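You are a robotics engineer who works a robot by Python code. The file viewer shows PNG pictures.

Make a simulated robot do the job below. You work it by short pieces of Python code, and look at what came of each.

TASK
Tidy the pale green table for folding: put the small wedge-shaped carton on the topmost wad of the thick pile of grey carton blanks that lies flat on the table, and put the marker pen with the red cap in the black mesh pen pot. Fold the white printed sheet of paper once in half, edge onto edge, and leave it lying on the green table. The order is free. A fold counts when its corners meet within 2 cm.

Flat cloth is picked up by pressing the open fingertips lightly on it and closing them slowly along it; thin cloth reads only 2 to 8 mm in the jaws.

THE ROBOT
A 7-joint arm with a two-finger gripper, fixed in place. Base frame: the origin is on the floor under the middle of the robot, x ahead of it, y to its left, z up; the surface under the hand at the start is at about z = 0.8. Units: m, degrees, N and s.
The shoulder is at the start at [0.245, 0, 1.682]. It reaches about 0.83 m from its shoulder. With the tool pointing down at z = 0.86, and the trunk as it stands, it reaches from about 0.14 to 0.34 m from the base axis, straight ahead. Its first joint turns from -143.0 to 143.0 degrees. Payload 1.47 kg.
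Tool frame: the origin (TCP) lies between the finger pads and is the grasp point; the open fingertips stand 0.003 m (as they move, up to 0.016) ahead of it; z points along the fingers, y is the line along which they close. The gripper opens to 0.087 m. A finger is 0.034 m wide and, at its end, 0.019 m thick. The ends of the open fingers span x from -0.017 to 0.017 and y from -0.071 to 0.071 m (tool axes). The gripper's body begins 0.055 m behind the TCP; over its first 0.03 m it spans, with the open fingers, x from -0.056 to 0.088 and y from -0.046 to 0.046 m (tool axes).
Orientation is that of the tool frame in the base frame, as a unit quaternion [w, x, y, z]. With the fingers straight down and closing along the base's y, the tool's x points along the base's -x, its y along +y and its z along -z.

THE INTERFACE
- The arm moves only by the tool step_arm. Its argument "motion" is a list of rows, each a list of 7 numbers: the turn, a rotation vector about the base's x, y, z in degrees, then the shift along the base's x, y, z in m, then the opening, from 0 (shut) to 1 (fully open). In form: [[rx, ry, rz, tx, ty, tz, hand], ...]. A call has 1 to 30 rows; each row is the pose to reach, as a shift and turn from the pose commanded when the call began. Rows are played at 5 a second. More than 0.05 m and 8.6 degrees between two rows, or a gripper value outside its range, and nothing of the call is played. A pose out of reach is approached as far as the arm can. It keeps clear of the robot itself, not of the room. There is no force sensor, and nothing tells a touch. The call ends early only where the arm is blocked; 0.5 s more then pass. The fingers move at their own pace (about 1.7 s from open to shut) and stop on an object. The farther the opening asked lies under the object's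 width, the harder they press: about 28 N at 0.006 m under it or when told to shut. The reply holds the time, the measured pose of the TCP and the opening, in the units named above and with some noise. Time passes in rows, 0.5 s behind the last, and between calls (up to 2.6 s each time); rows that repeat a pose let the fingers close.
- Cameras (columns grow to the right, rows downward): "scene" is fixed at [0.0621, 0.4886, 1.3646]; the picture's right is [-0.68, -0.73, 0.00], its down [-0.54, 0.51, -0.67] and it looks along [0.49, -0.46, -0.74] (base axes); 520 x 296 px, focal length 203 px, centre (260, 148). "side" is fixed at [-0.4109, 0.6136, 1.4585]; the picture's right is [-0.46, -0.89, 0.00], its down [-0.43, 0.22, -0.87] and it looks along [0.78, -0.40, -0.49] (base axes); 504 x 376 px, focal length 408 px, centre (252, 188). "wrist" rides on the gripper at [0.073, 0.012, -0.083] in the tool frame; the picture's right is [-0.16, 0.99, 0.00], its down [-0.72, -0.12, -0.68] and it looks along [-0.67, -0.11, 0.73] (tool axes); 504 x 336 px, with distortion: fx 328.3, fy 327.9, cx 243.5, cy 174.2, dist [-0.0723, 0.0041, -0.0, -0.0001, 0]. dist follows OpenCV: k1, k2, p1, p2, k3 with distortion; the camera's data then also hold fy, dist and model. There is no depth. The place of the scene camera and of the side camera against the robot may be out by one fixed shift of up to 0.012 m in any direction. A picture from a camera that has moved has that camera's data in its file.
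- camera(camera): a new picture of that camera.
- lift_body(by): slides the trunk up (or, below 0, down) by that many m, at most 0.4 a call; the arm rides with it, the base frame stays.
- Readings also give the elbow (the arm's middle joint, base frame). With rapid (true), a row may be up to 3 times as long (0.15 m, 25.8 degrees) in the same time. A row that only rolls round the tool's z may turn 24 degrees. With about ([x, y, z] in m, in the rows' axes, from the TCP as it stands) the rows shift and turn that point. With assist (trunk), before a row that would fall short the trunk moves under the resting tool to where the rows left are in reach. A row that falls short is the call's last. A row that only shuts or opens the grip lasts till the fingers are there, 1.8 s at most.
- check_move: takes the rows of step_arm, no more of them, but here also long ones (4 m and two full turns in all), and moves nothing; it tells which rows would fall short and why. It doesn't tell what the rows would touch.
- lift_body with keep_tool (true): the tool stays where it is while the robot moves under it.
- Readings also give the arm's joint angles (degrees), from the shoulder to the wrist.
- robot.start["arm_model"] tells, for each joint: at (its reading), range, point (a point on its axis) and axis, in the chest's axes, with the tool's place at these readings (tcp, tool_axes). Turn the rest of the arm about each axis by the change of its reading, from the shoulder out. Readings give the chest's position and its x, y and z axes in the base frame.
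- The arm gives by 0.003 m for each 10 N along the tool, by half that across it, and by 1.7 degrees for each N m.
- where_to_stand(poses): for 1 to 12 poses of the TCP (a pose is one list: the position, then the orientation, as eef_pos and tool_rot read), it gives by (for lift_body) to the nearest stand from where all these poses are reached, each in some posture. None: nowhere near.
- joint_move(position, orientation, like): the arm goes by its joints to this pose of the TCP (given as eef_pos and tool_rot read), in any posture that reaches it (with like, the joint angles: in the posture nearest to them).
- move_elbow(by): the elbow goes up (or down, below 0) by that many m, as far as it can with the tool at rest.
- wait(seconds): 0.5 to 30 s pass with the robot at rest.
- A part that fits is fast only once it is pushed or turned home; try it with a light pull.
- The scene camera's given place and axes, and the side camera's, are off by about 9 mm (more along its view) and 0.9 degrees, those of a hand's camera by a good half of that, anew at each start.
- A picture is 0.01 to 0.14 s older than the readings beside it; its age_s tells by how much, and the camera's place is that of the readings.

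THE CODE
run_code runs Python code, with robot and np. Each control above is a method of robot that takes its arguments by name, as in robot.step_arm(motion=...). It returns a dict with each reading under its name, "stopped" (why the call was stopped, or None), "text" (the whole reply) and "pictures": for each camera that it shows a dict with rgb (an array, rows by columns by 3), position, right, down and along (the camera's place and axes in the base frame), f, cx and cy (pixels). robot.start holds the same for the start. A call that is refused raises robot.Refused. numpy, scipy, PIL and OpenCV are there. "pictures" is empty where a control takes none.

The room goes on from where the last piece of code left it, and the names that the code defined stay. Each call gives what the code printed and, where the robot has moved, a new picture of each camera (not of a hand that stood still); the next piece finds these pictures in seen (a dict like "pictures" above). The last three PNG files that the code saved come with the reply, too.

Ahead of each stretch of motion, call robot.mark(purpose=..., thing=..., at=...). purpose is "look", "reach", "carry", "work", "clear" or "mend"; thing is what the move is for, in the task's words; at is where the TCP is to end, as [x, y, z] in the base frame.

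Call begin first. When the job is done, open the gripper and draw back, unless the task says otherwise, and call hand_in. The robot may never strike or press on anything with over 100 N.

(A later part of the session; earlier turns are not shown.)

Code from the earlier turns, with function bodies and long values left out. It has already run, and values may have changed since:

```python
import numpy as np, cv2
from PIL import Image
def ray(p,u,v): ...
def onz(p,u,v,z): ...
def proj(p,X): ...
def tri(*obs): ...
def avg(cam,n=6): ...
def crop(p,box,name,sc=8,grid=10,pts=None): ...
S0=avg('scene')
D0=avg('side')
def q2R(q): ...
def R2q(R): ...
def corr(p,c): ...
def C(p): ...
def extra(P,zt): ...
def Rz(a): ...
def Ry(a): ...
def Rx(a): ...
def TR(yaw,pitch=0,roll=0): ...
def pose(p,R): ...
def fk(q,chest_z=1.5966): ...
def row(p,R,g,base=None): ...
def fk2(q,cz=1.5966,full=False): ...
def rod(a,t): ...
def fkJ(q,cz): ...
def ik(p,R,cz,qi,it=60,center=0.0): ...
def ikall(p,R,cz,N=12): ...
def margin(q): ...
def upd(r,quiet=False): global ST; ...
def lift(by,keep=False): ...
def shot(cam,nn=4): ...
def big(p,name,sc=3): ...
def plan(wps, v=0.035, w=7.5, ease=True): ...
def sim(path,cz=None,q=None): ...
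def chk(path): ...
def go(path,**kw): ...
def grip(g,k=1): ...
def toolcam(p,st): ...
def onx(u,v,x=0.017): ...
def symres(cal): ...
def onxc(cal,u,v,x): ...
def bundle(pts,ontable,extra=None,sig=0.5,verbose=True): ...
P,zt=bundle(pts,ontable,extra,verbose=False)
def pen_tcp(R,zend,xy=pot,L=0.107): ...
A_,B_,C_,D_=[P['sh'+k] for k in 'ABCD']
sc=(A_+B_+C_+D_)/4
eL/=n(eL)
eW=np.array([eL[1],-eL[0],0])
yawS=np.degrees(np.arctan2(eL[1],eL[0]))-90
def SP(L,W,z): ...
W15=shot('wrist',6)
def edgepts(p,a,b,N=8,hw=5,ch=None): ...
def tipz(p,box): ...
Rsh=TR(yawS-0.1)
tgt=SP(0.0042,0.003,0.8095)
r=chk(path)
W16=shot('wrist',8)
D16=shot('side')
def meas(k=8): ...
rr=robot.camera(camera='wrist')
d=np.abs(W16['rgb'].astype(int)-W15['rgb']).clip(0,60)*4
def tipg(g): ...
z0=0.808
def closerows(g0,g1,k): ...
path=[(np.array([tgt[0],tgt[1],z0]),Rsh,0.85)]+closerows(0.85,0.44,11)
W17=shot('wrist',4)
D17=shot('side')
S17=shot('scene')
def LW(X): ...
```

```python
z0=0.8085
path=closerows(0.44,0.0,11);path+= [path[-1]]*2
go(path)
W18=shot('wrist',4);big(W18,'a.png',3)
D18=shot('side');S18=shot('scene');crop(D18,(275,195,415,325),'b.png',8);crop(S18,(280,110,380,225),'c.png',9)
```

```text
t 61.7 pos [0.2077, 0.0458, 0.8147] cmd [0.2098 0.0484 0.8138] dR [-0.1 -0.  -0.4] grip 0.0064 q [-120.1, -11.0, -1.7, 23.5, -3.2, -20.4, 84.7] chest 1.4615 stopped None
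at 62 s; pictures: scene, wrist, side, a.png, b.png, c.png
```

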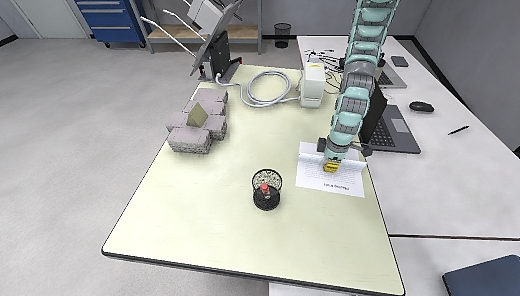

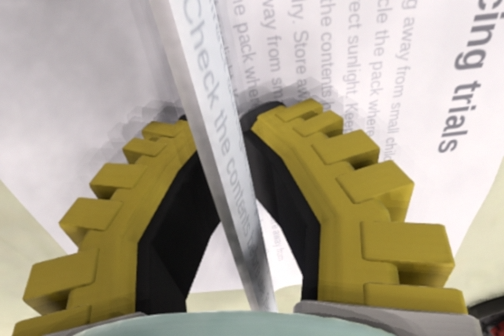

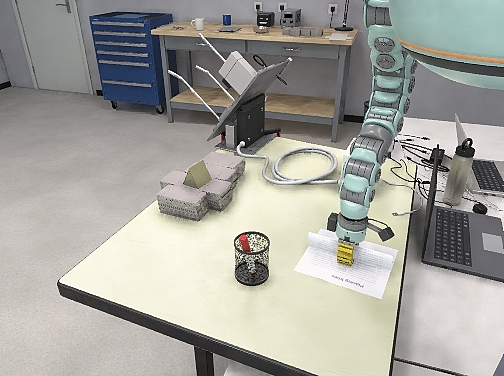

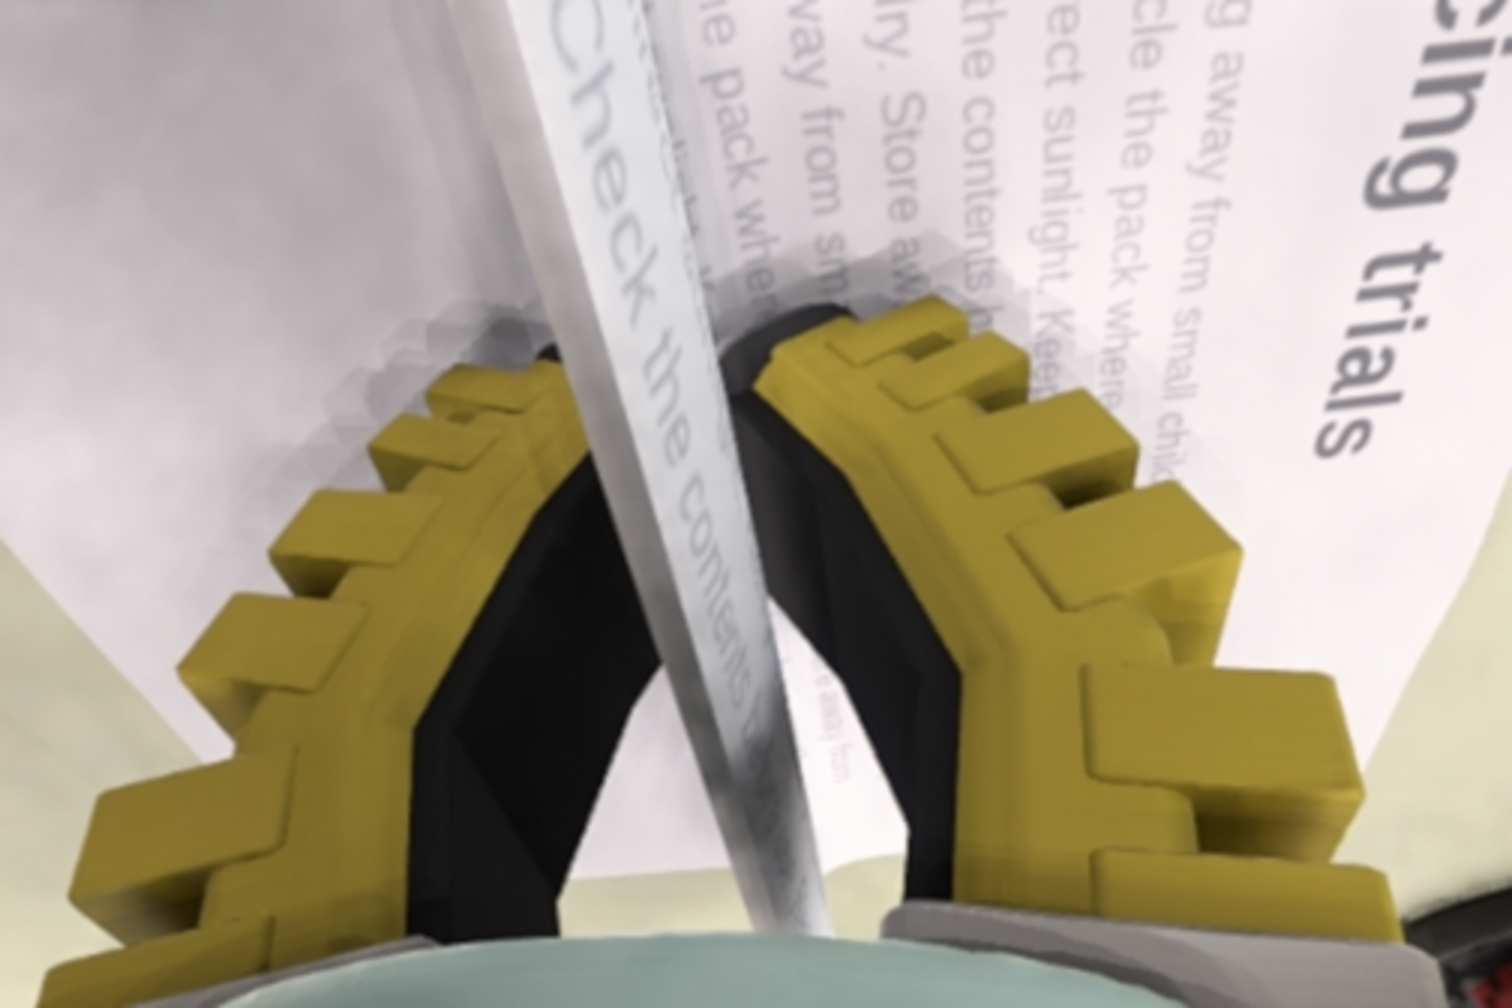

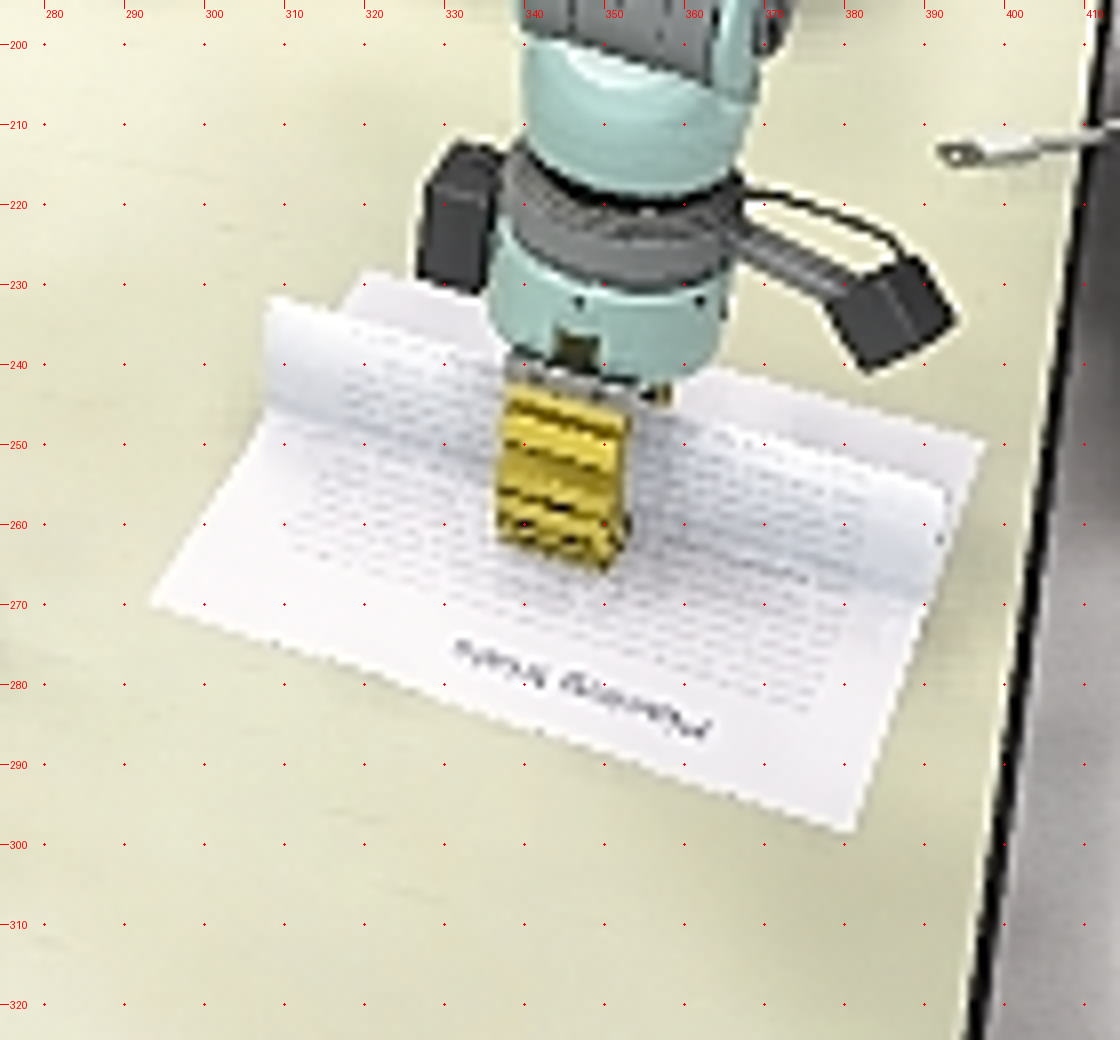

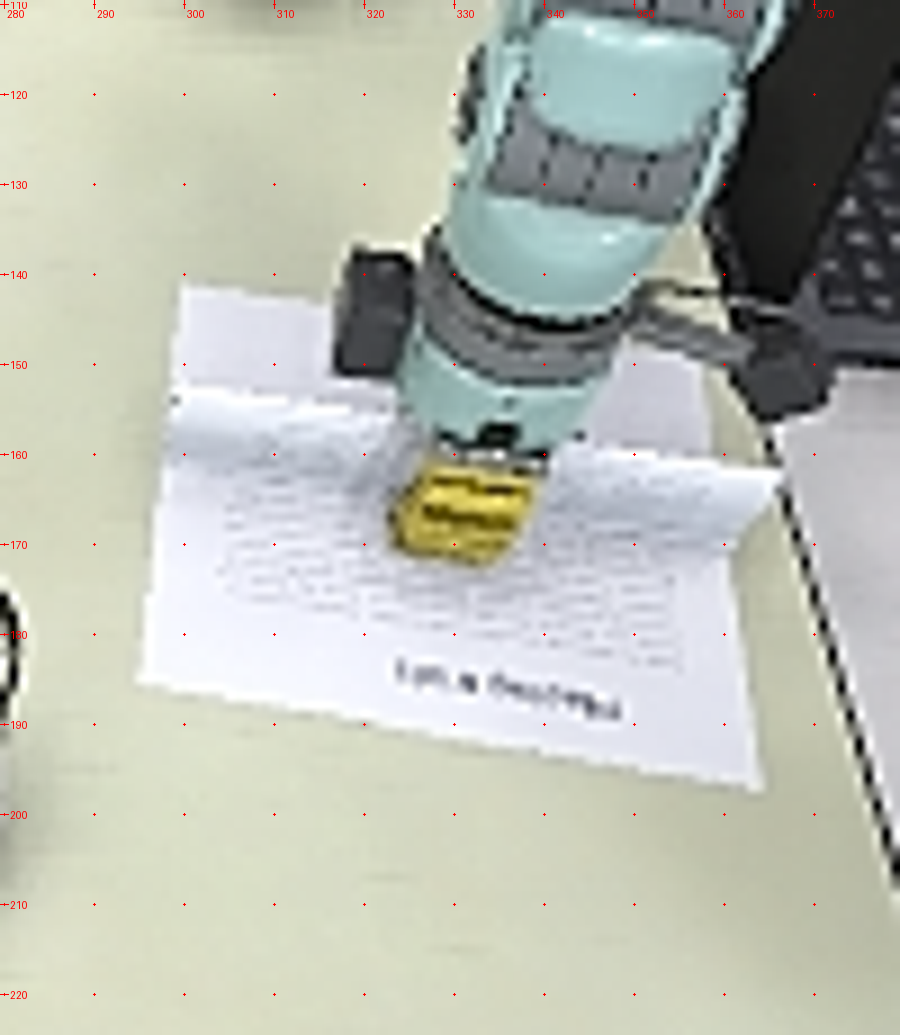

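```python
for nm,p,q in [('A',D18,(319.6,228)),('B',D18,(397.8,249.8)),('C',D18,(381,298.7)),('D',D18,(293,270))]:
    print(nm,LW(onz(C(p),*q,zt)))
up=np.array([tgt[0],tgt[1],0.92])
path=plan([(up,Rsh,0.0)],v=0.015)
r=chk(path)
if 'every row' in r['text']:
    robot.mark(purpose='work',thing='white printed sheet of paper',at=up.tolist())
    go(path)
W19=shot('wrist',4);big(W19,'a.png',3)
D19=shot('side');S19=shot('scene');crop(D19,(275,165,415,315),'b.png',7);crop(S19,(280,100,390,215),'c.png',9)
```

```text
A [-0.0986  0.1065  0.8038]
B [-0.0982 -0.1059  0.8038]
C [ 0.0989 -0.1057  0.8038]
D [0.1    0.1041 0.8038]
check: every row is in reach
t 63.9 pos [0.2083, 0.0466, 0.9196] cmd [0.2098 0.0484 0.92  ] dR [-0.1 -0.1 -0.3] grip 0.0062 q [-129.9, -16.1, -7.0, 34.6, -9.3, -29.8, 84.4] chest 1.4607 stopped None
at 65 s; pictures: scene, wrist, side, a.png, b.png, c.png
```

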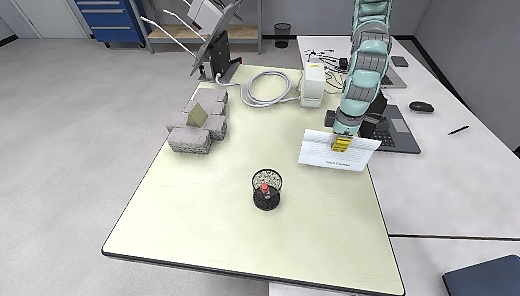

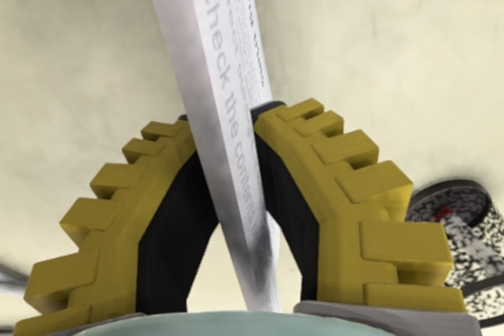

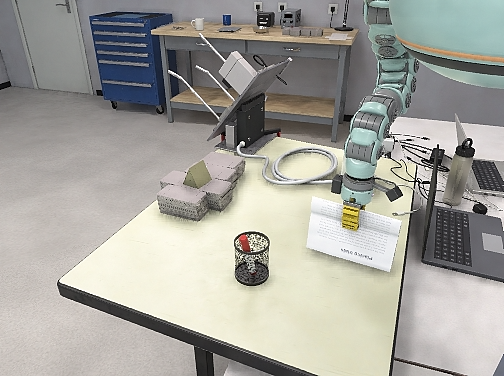

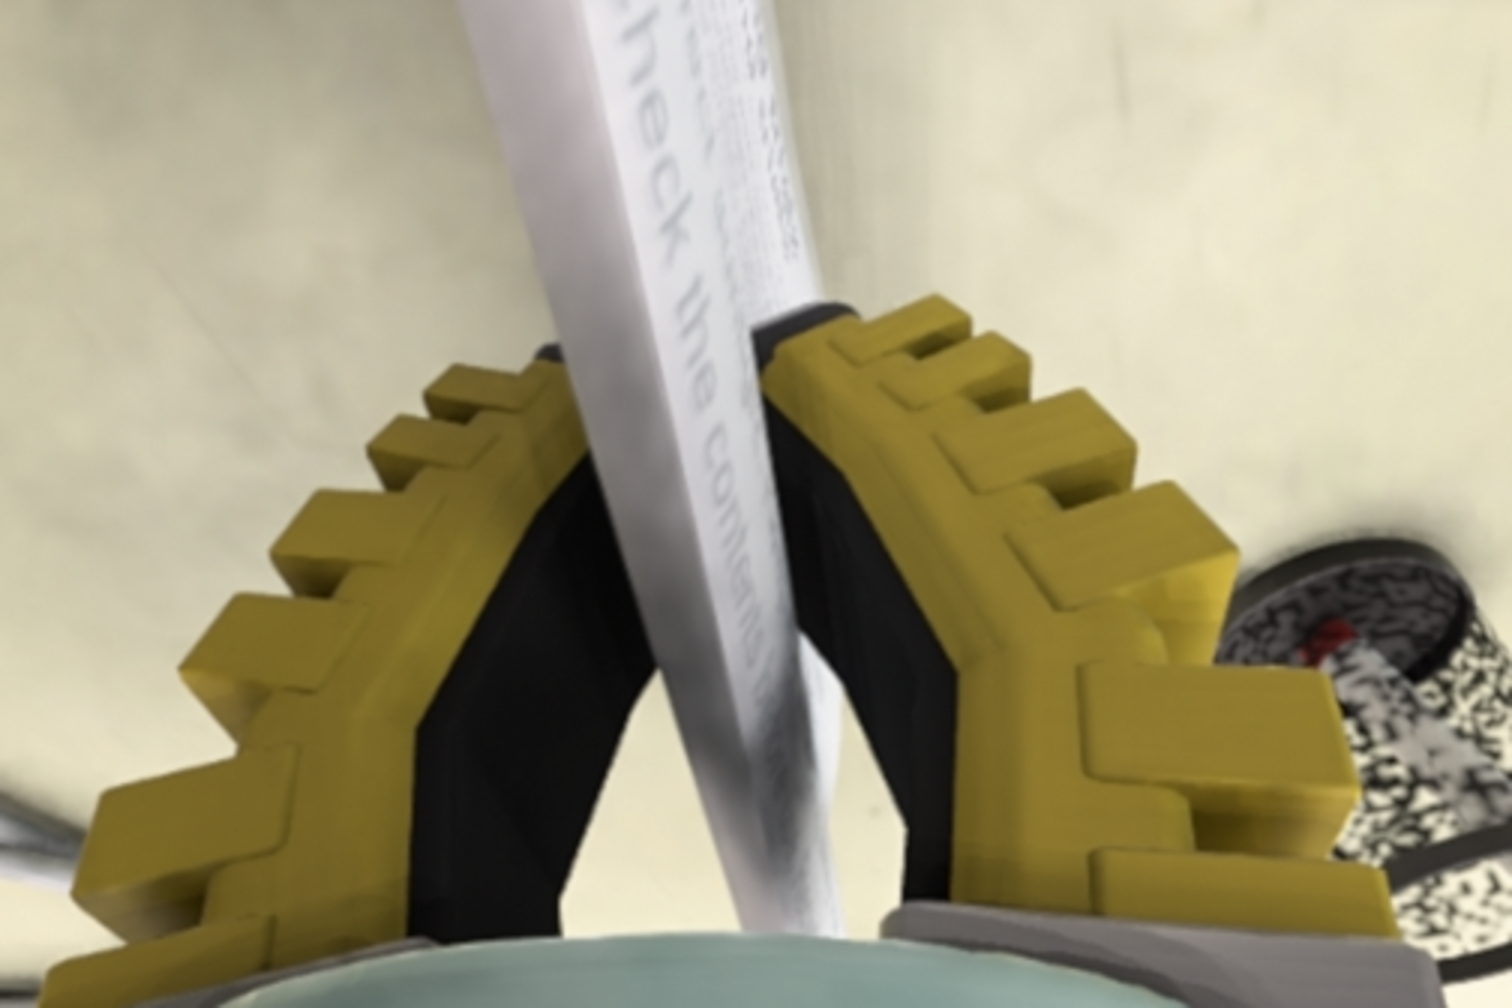

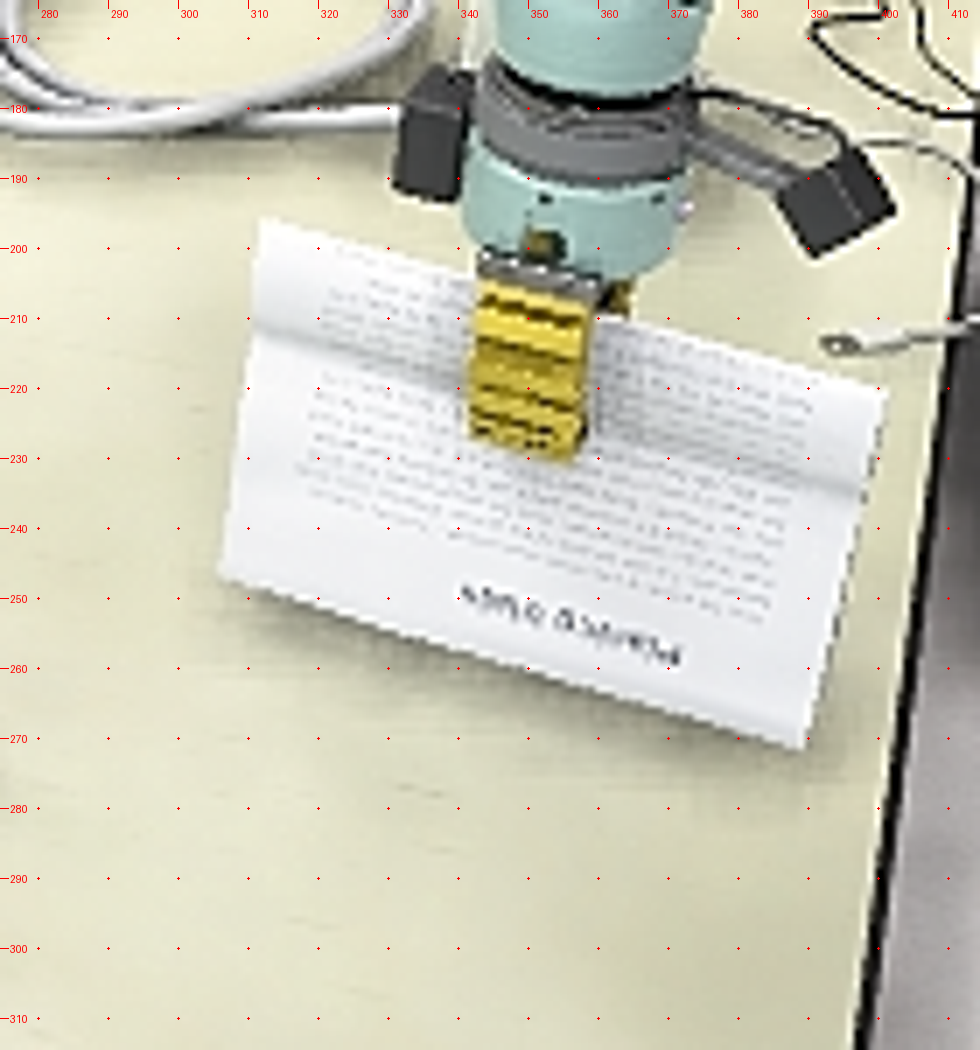

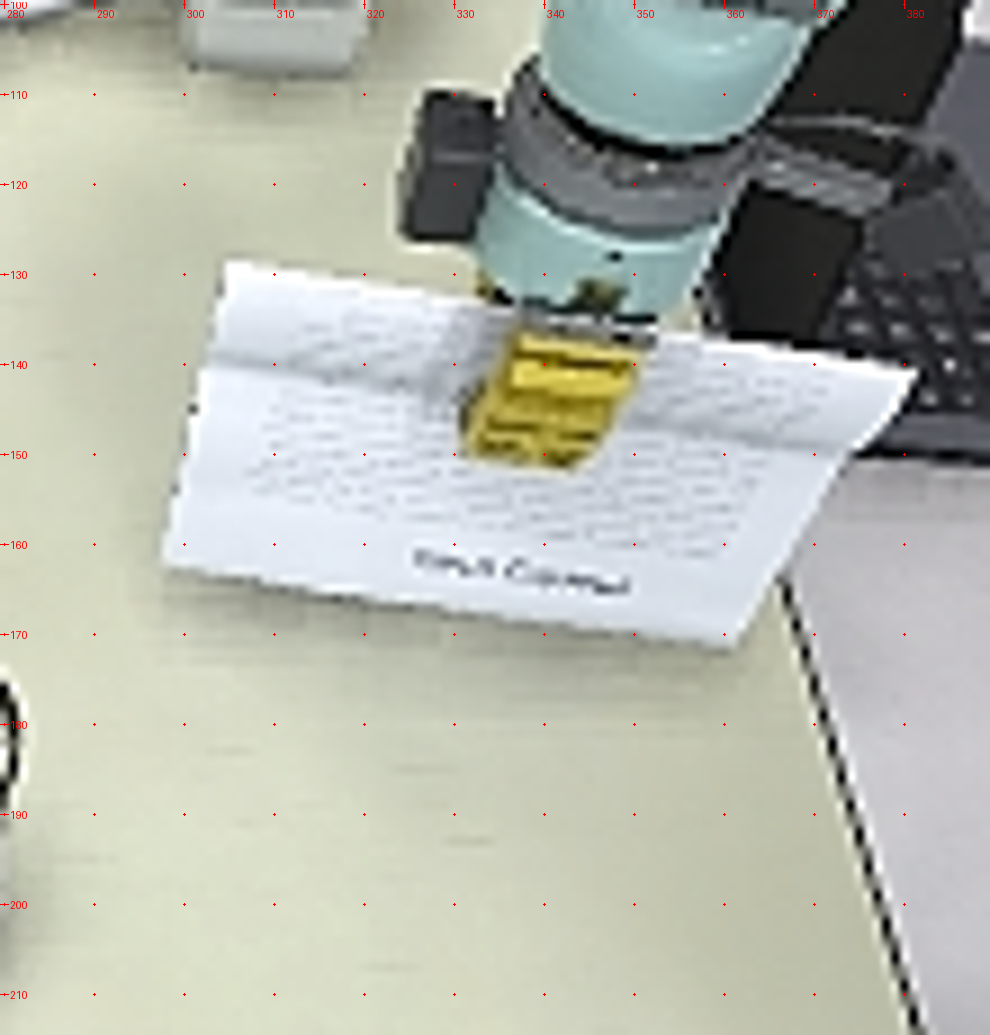

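```python
for nm,a,b in [('ridge+W',(311.5,195.3),(304.8,128.3)),('ridge-W',(401.5,220.5),(381.7,140.7)),('kink+W',(310,212),(302,140.3)),('kink-W',(397,235),(374,150)),('D',(305.6,247),(297.3,162.3)),('C',(389.3,271.8),(361,171.7))]:
    X,e=tri((C(D19),*a),(C(S19),*b));print(nm,LW(X),np.round(e,4))
    # on the known side plane
    Wk=0.105 if nm in('ridge+W','kink+W','D') else -0.105
    for p,q in((D19,a),(S19,b)):
        o,d=ray(C(p),*q);t=(Wk-(o-sc)@eW)/(d@eW);print('    ',LW(o+t*d))
im=W19['rgb'].astype(float);im=np.clip((im-110)*2.0,0,255).astype(np.uint8)
crop(im,(130,0,330,200),'a.png',6)
im=D19['rgb'].astype(float);im=np.clip((im-190)*4.0,0,255).astype(np.uint8)
crop(im,(295,185,415,285),'b.png',10)
im=D17['rgb'].astype(float);im=np.clip((im-200)*4.6,0,255).astype(np.uint8)
crop(im,(285,215,405,310),'c.png',10)
```

```text
ridge+W [0.0034 0.104  0.9634] [0.0004 0.0004]
     [0.0012 0.105  0.9617]
     [0.0177 0.105  0.9767]
ridge-W [ 0.0069 -0.1075  0.9579] [0.0004 0.0004]
     [-0.0262 -0.105   0.9371]
     [ 0.0115 -0.105   0.9626]
kink+W [0.0052 0.1045 0.9158] [0.0005 0.0005]
     [0.0025 0.105  0.9146]
     [0.0086 0.105  0.9187]
kink-W [ 0.0048 -0.1042  0.916 ] [0.0001 0.0001]
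     [ 0.0157 -0.105   0.9231]
     [ 0.0034 -0.105   0.9147]
D [0.0129 0.1057 0.8137] [0.0003 0.0003]
     [0.0155 0.105  0.8155]
     [0.0063 0.105  0.8058]
C [ 0.008  -0.1043  0.8106] [0.0002 0.0002]
     [ 0.0152 -0.105   0.8166]
     [ 0.0067 -0.105   0.8086]
at 65 s; pictures: a.png, b.png, c.png
```

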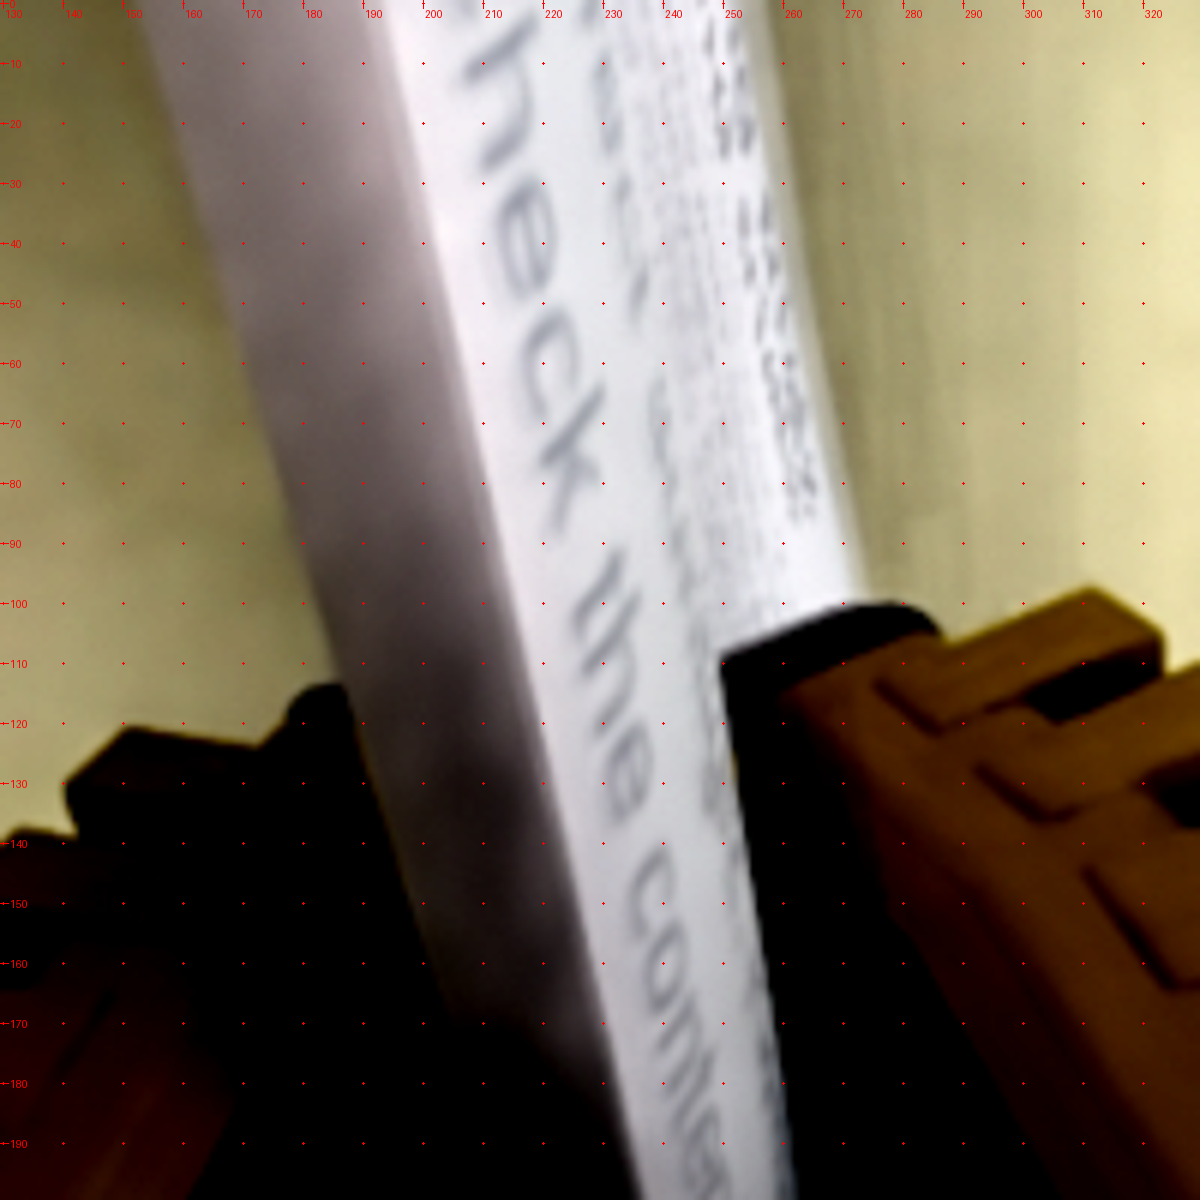

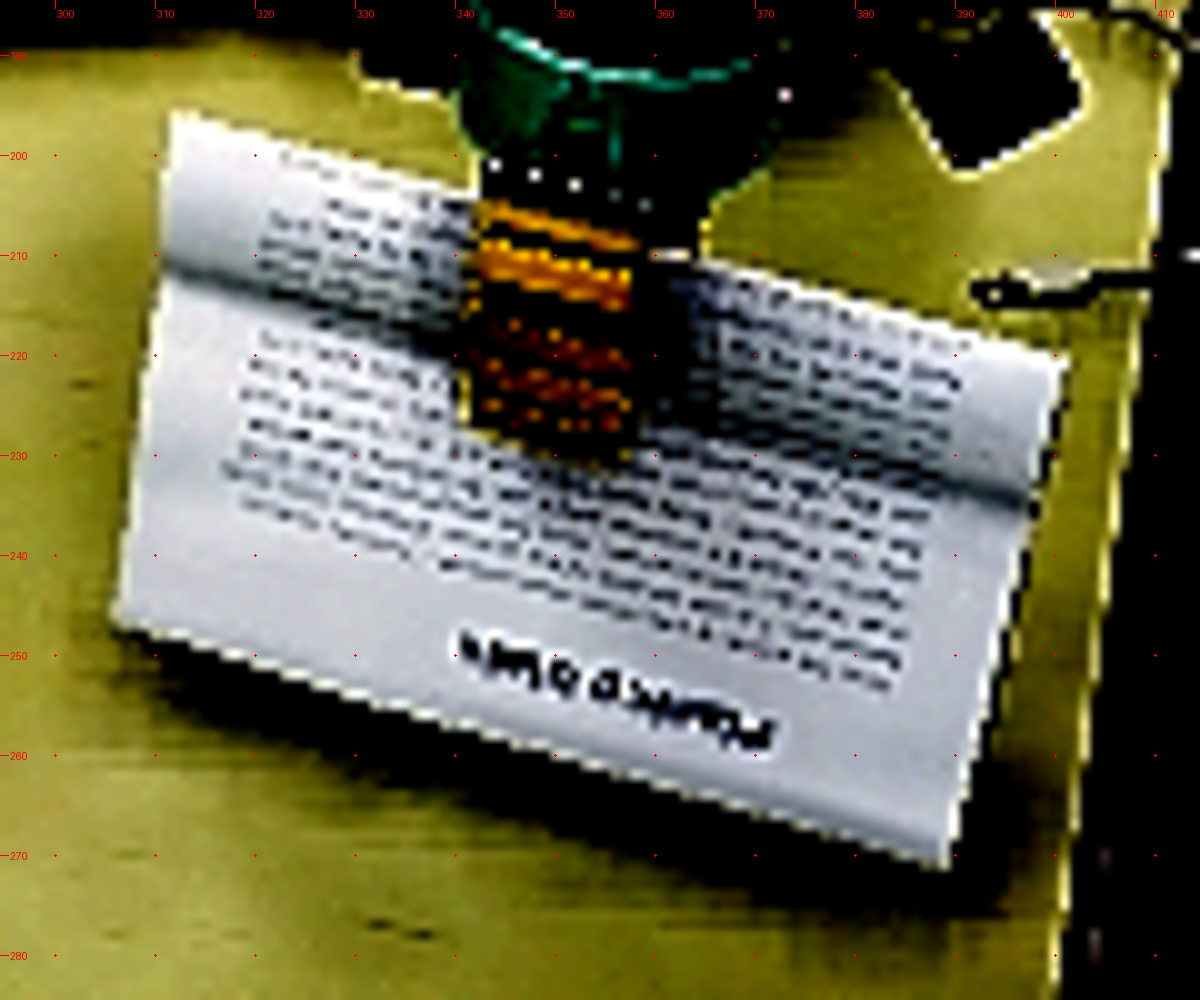

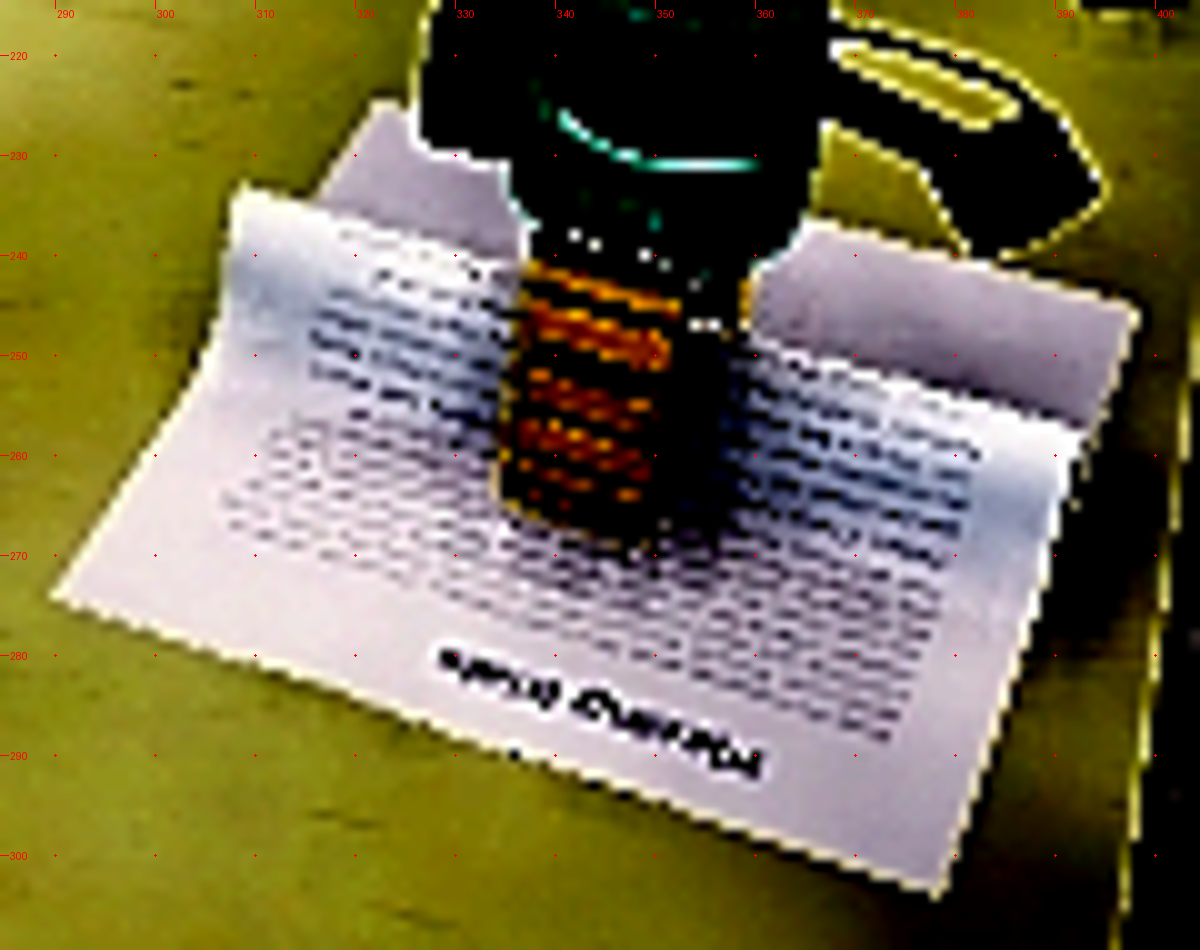

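```python
yS=yawS-0.1
def RT(th): return TR(yS,0,th)
lay=[(SP(0.04,0.008,0.925),RT(25),0),(SP(0.06,0.014,0.91),RT(48),0),(SP(0.042,0.015,0.872),RT(58),0),(SP(0.018,0.015,0.843),RT(60),0)]
pathL=plan(lay,v=0.014,w=5)
sim(pathL);chk(pathL)
for p,R,g in pathL: print(LW(p),np.degrees(np.arcsin(R[:,2]@eL)).round(1))
print('white box',LW(onz(C(S0),301,107,zt)),LW(onz(C(S0),319,108,zt)),'plug',LW(onz(C(D0),393,214,zt)))
rel=[(SP(0.014,0.015,0.855),RT(52),0.5),(SP(-0.01,0.015,0.868),RT(42),0.8),(SP(-0.05,0.015,0.89),RT(25),0.8)]
chk(pathL+rel)
```

```text
sim rows 17 worst 0.0001 q [-141.   -9.   -2.    7.   15.   21.   86.] min arm z 1.015
check: every row is in reach
[0.0084 0.0034 0.9213] 2.5
[0.0164 0.0043 0.9232] 7.4
[0.0238 0.0051 0.9243] 12.3
[0.0306 0.0061 0.9248] 17.2
[0.0367 0.0072 0.925 ] 22.1
[0.0422 0.0086 0.9249] 27.0
[0.0479 0.0102 0.9233] 31.9
[0.0533 0.0119 0.9204] 36.8
[0.0576 0.0132 0.9164] 41.7
[0.0599 0.014  0.9115] 46.6
[0.0585 0.0141 0.9041] 50.3
[0.0524 0.0145 0.8908] 53.6
[0.0446 0.0149 0.8764] 56.8
[0.0372 0.0151 0.8648] 58.5
[0.0286 0.0151 0.8541] 59.2
[0.0215 0.015  0.8464] 59.7
[0.018 0.015 0.843] 60.0
white box [-0.3134  0.1145  0.8038] [-0.3215  0.035   0.8038] plug [-0.2672 -0.0614  0.8038]
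check: every row is in reach
at 65 s; pictures: scene, wrist, side
```

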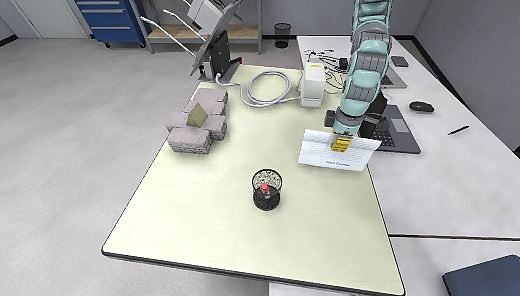

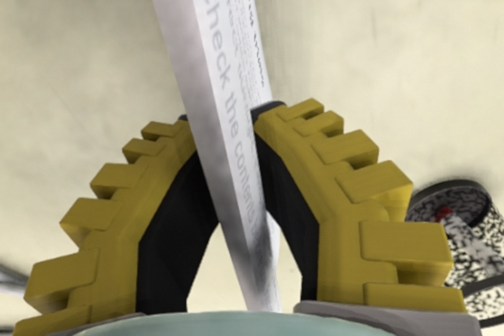

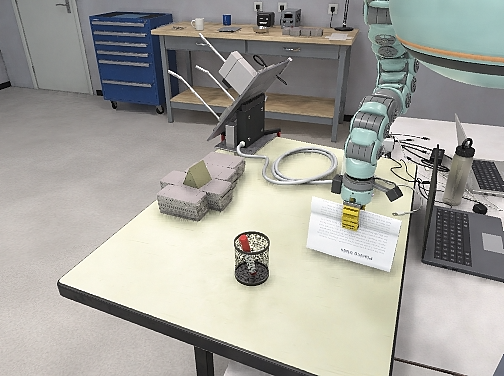

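```python
robot.mark(purpose='work',thing='white printed sheet of paper',at=pathL[-1][0].tolist())
go(pathL)
W20=shot('wrist',4);big(W20,'a.png',3)
D20=shot('side');S20=shot('scene');crop(D20,(275,175,415,325),'b.png',7);crop(S20,(280,110,390,225),'c.png',9)
```

```text
t 68.8 pos [0.2111, 0.0642, 0.8431] cmd [0.2116 0.0666 0.843 ] dR [-0.1 -0.4  0.3] grip 0.0062 q [-124.2, -9.5, 1.0, 6.7, -1.3, 20.6, 91.8] chest 1.4604 stopped None
at 69 s; pictures: scene, wrist, side, a.png, b.png, c.png
```

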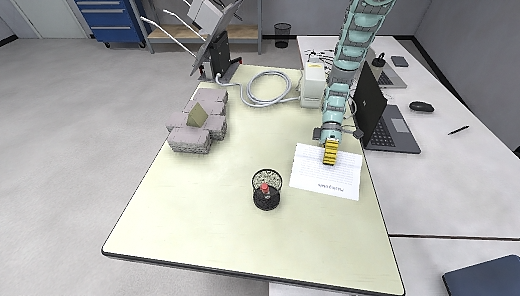

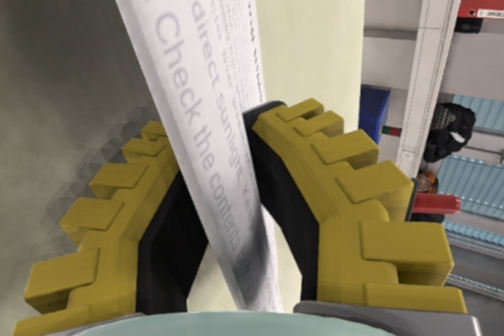

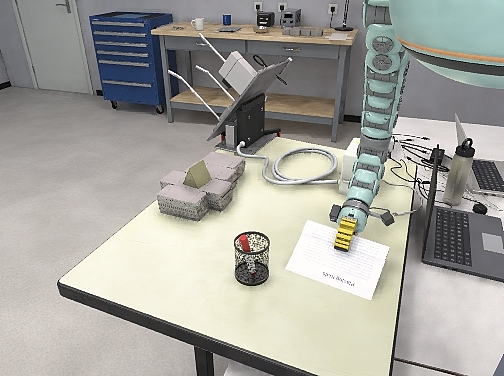

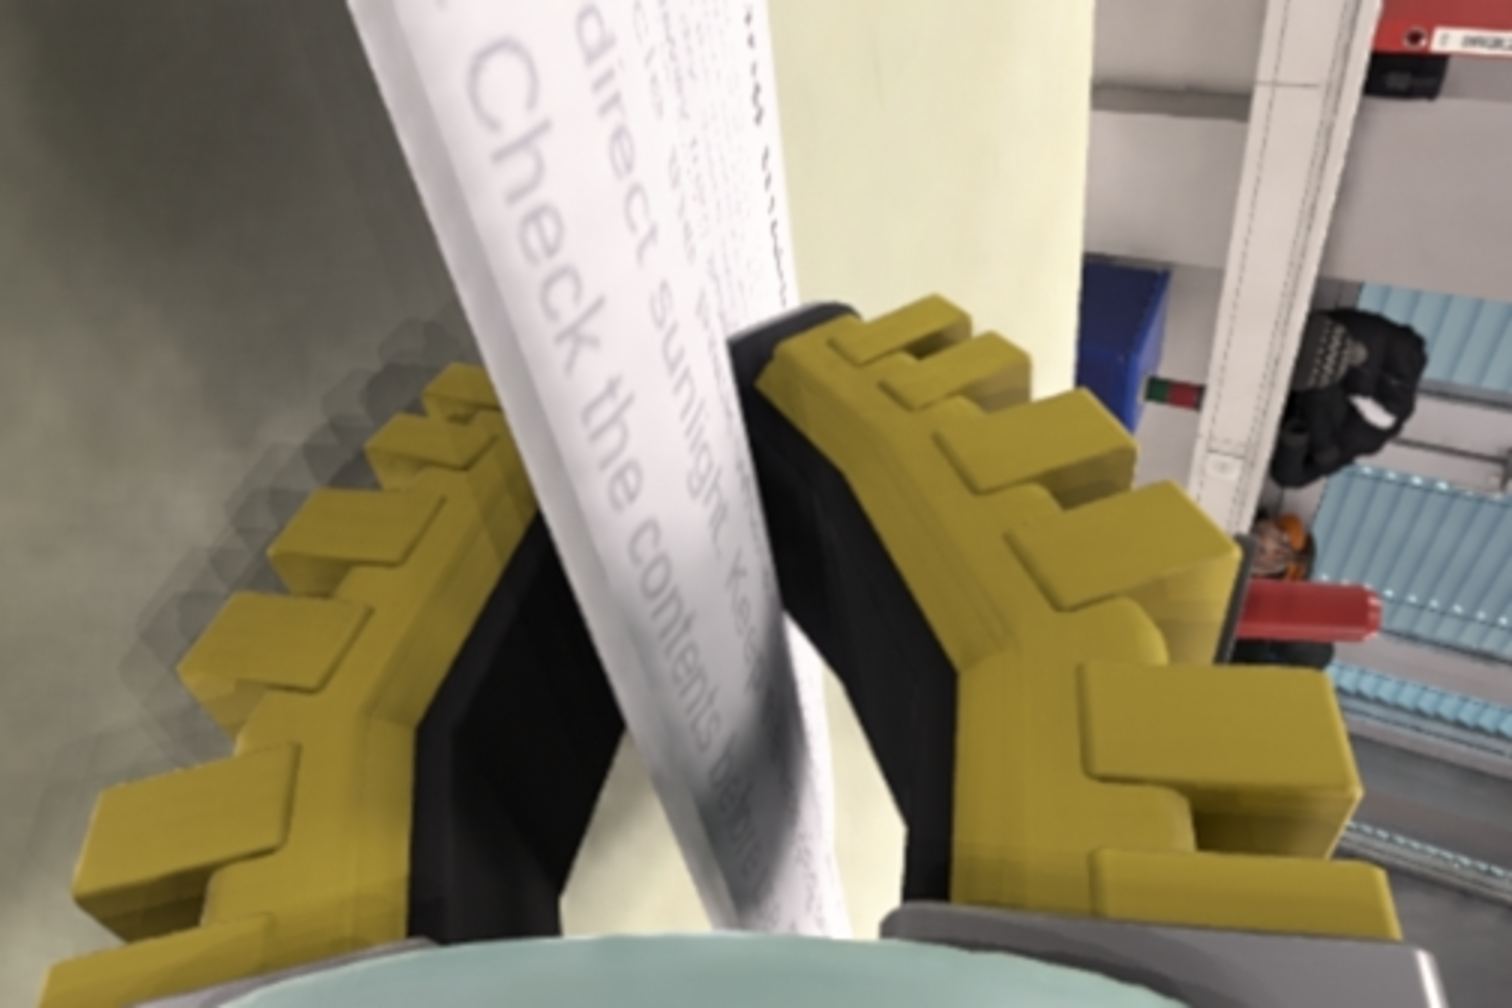

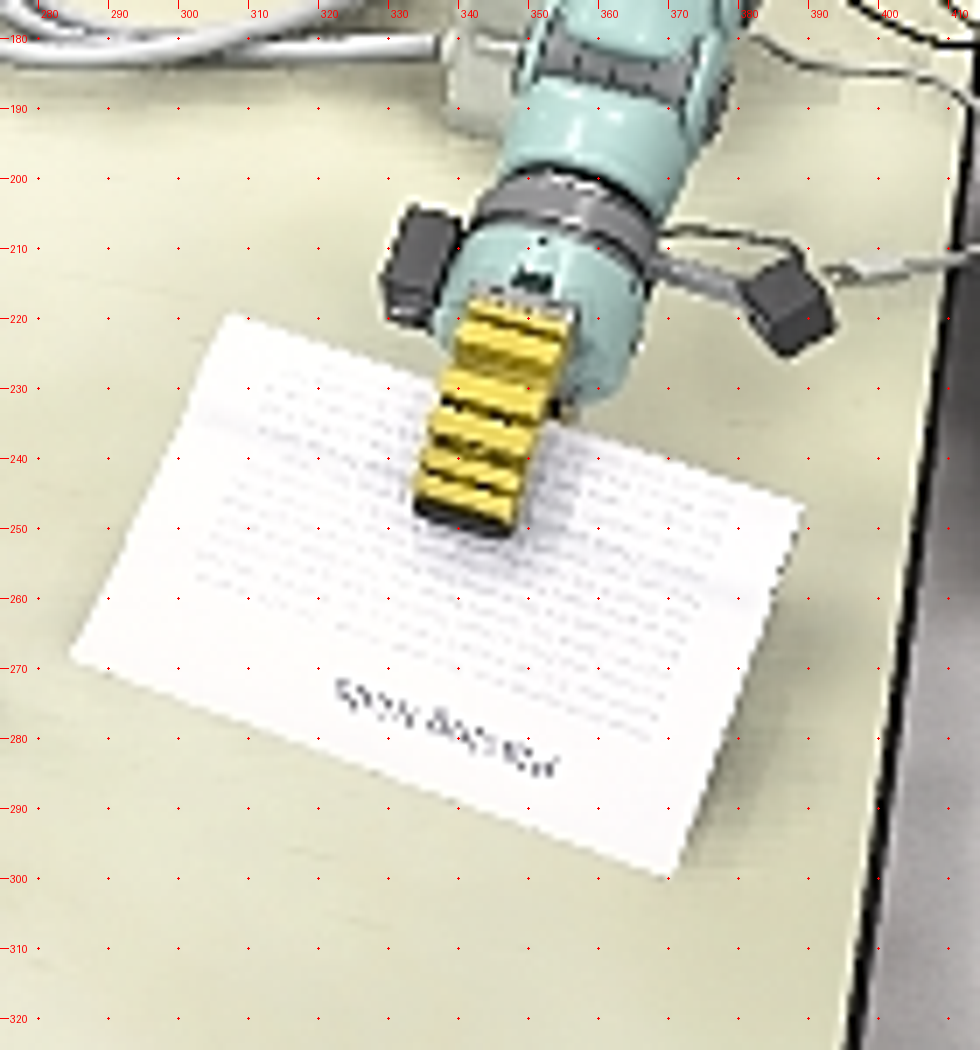

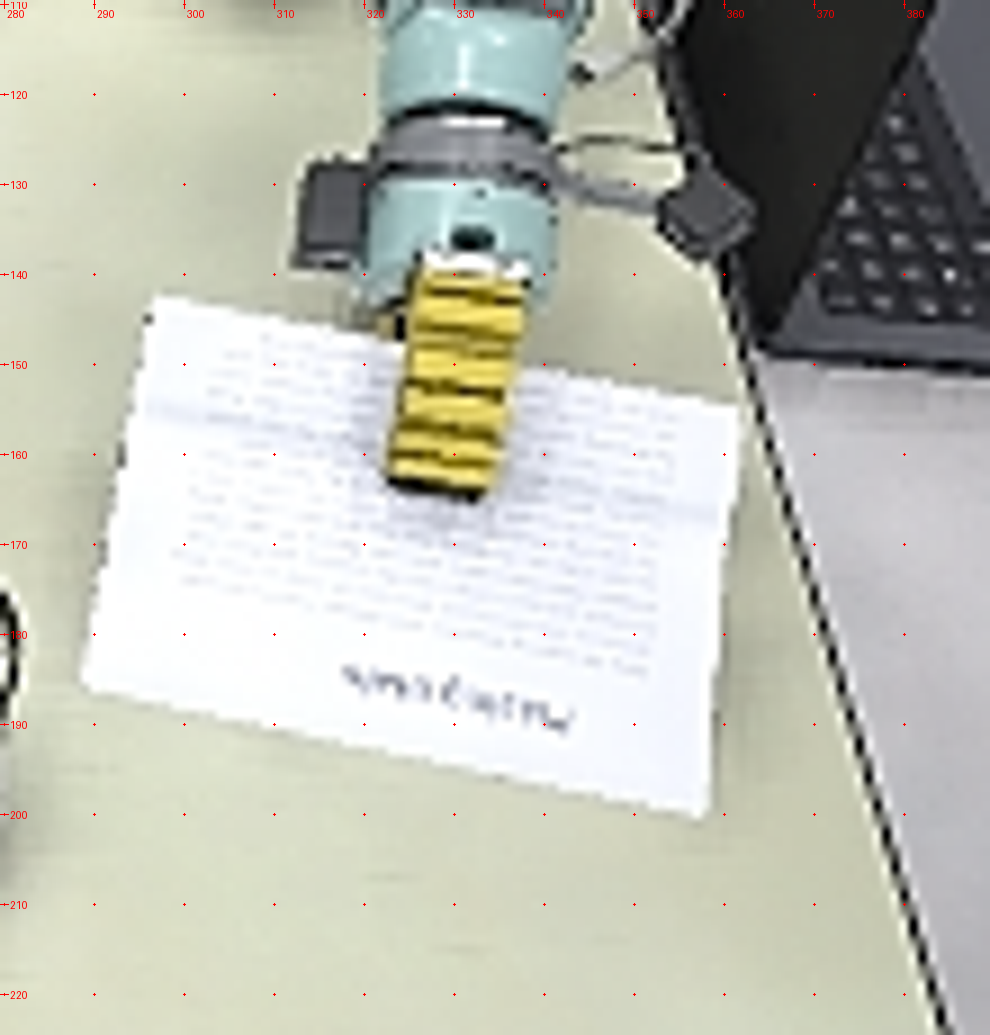

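```python
for nm,a,b in [('ridge+W',(307.5,219.2),(296.8,142.2)),('ridge-W',(389.7,246.8),(362.3,155)),('D',(284.2,268.3),(288.3,186)),('C',(370.8,300.3),(358.2,200.6))]:
    X,e=tri((C(D20),*a),(C(S20),*b));print(nm,LW(X),np.round(e,4))
robot.mark(purpose='clear',thing='white printed sheet of paper',at=SP(-0.04,0.015,0.88).tolist())
path=[(SP(0.018,0.015,0.843+0.001*i),RT(60-0.6*i),0.06+0.052*i) for i in range(1,6)]
go(path)
W21=shot('wrist',4);big(W21,'a.png',3)
D21=shot('side');S21=shot('scene');crop(D21,(275,175,415,325),'b.png',7);crop(S21,(280,110,390,225),'c.png',9)
```

```text
ridge+W [-0.0223  0.1181  0.8749] [0.0003 0.0003]
ridge-W [-0.0169 -0.0922  0.8641] [0.0004 0.0004]
D [0.1062 0.1249 0.8054] [0.0003 0.0003]
C [ 0.1137 -0.0867  0.8031] [0.0002 0.0002]
t 70.2 pos [0.2115, 0.0643, 0.848] cmd [0.2116 0.0666 0.848 ] dR [ 0.2 -0.1  0.3] grip 0.0296 q [-124.1, -11.6, 1.1, 10.4, -1.4, 16.7, 92.1] chest 1.4604 stopped None
at 70 s; pictures: scene, wrist, side, a.png, b.png, c.png
```

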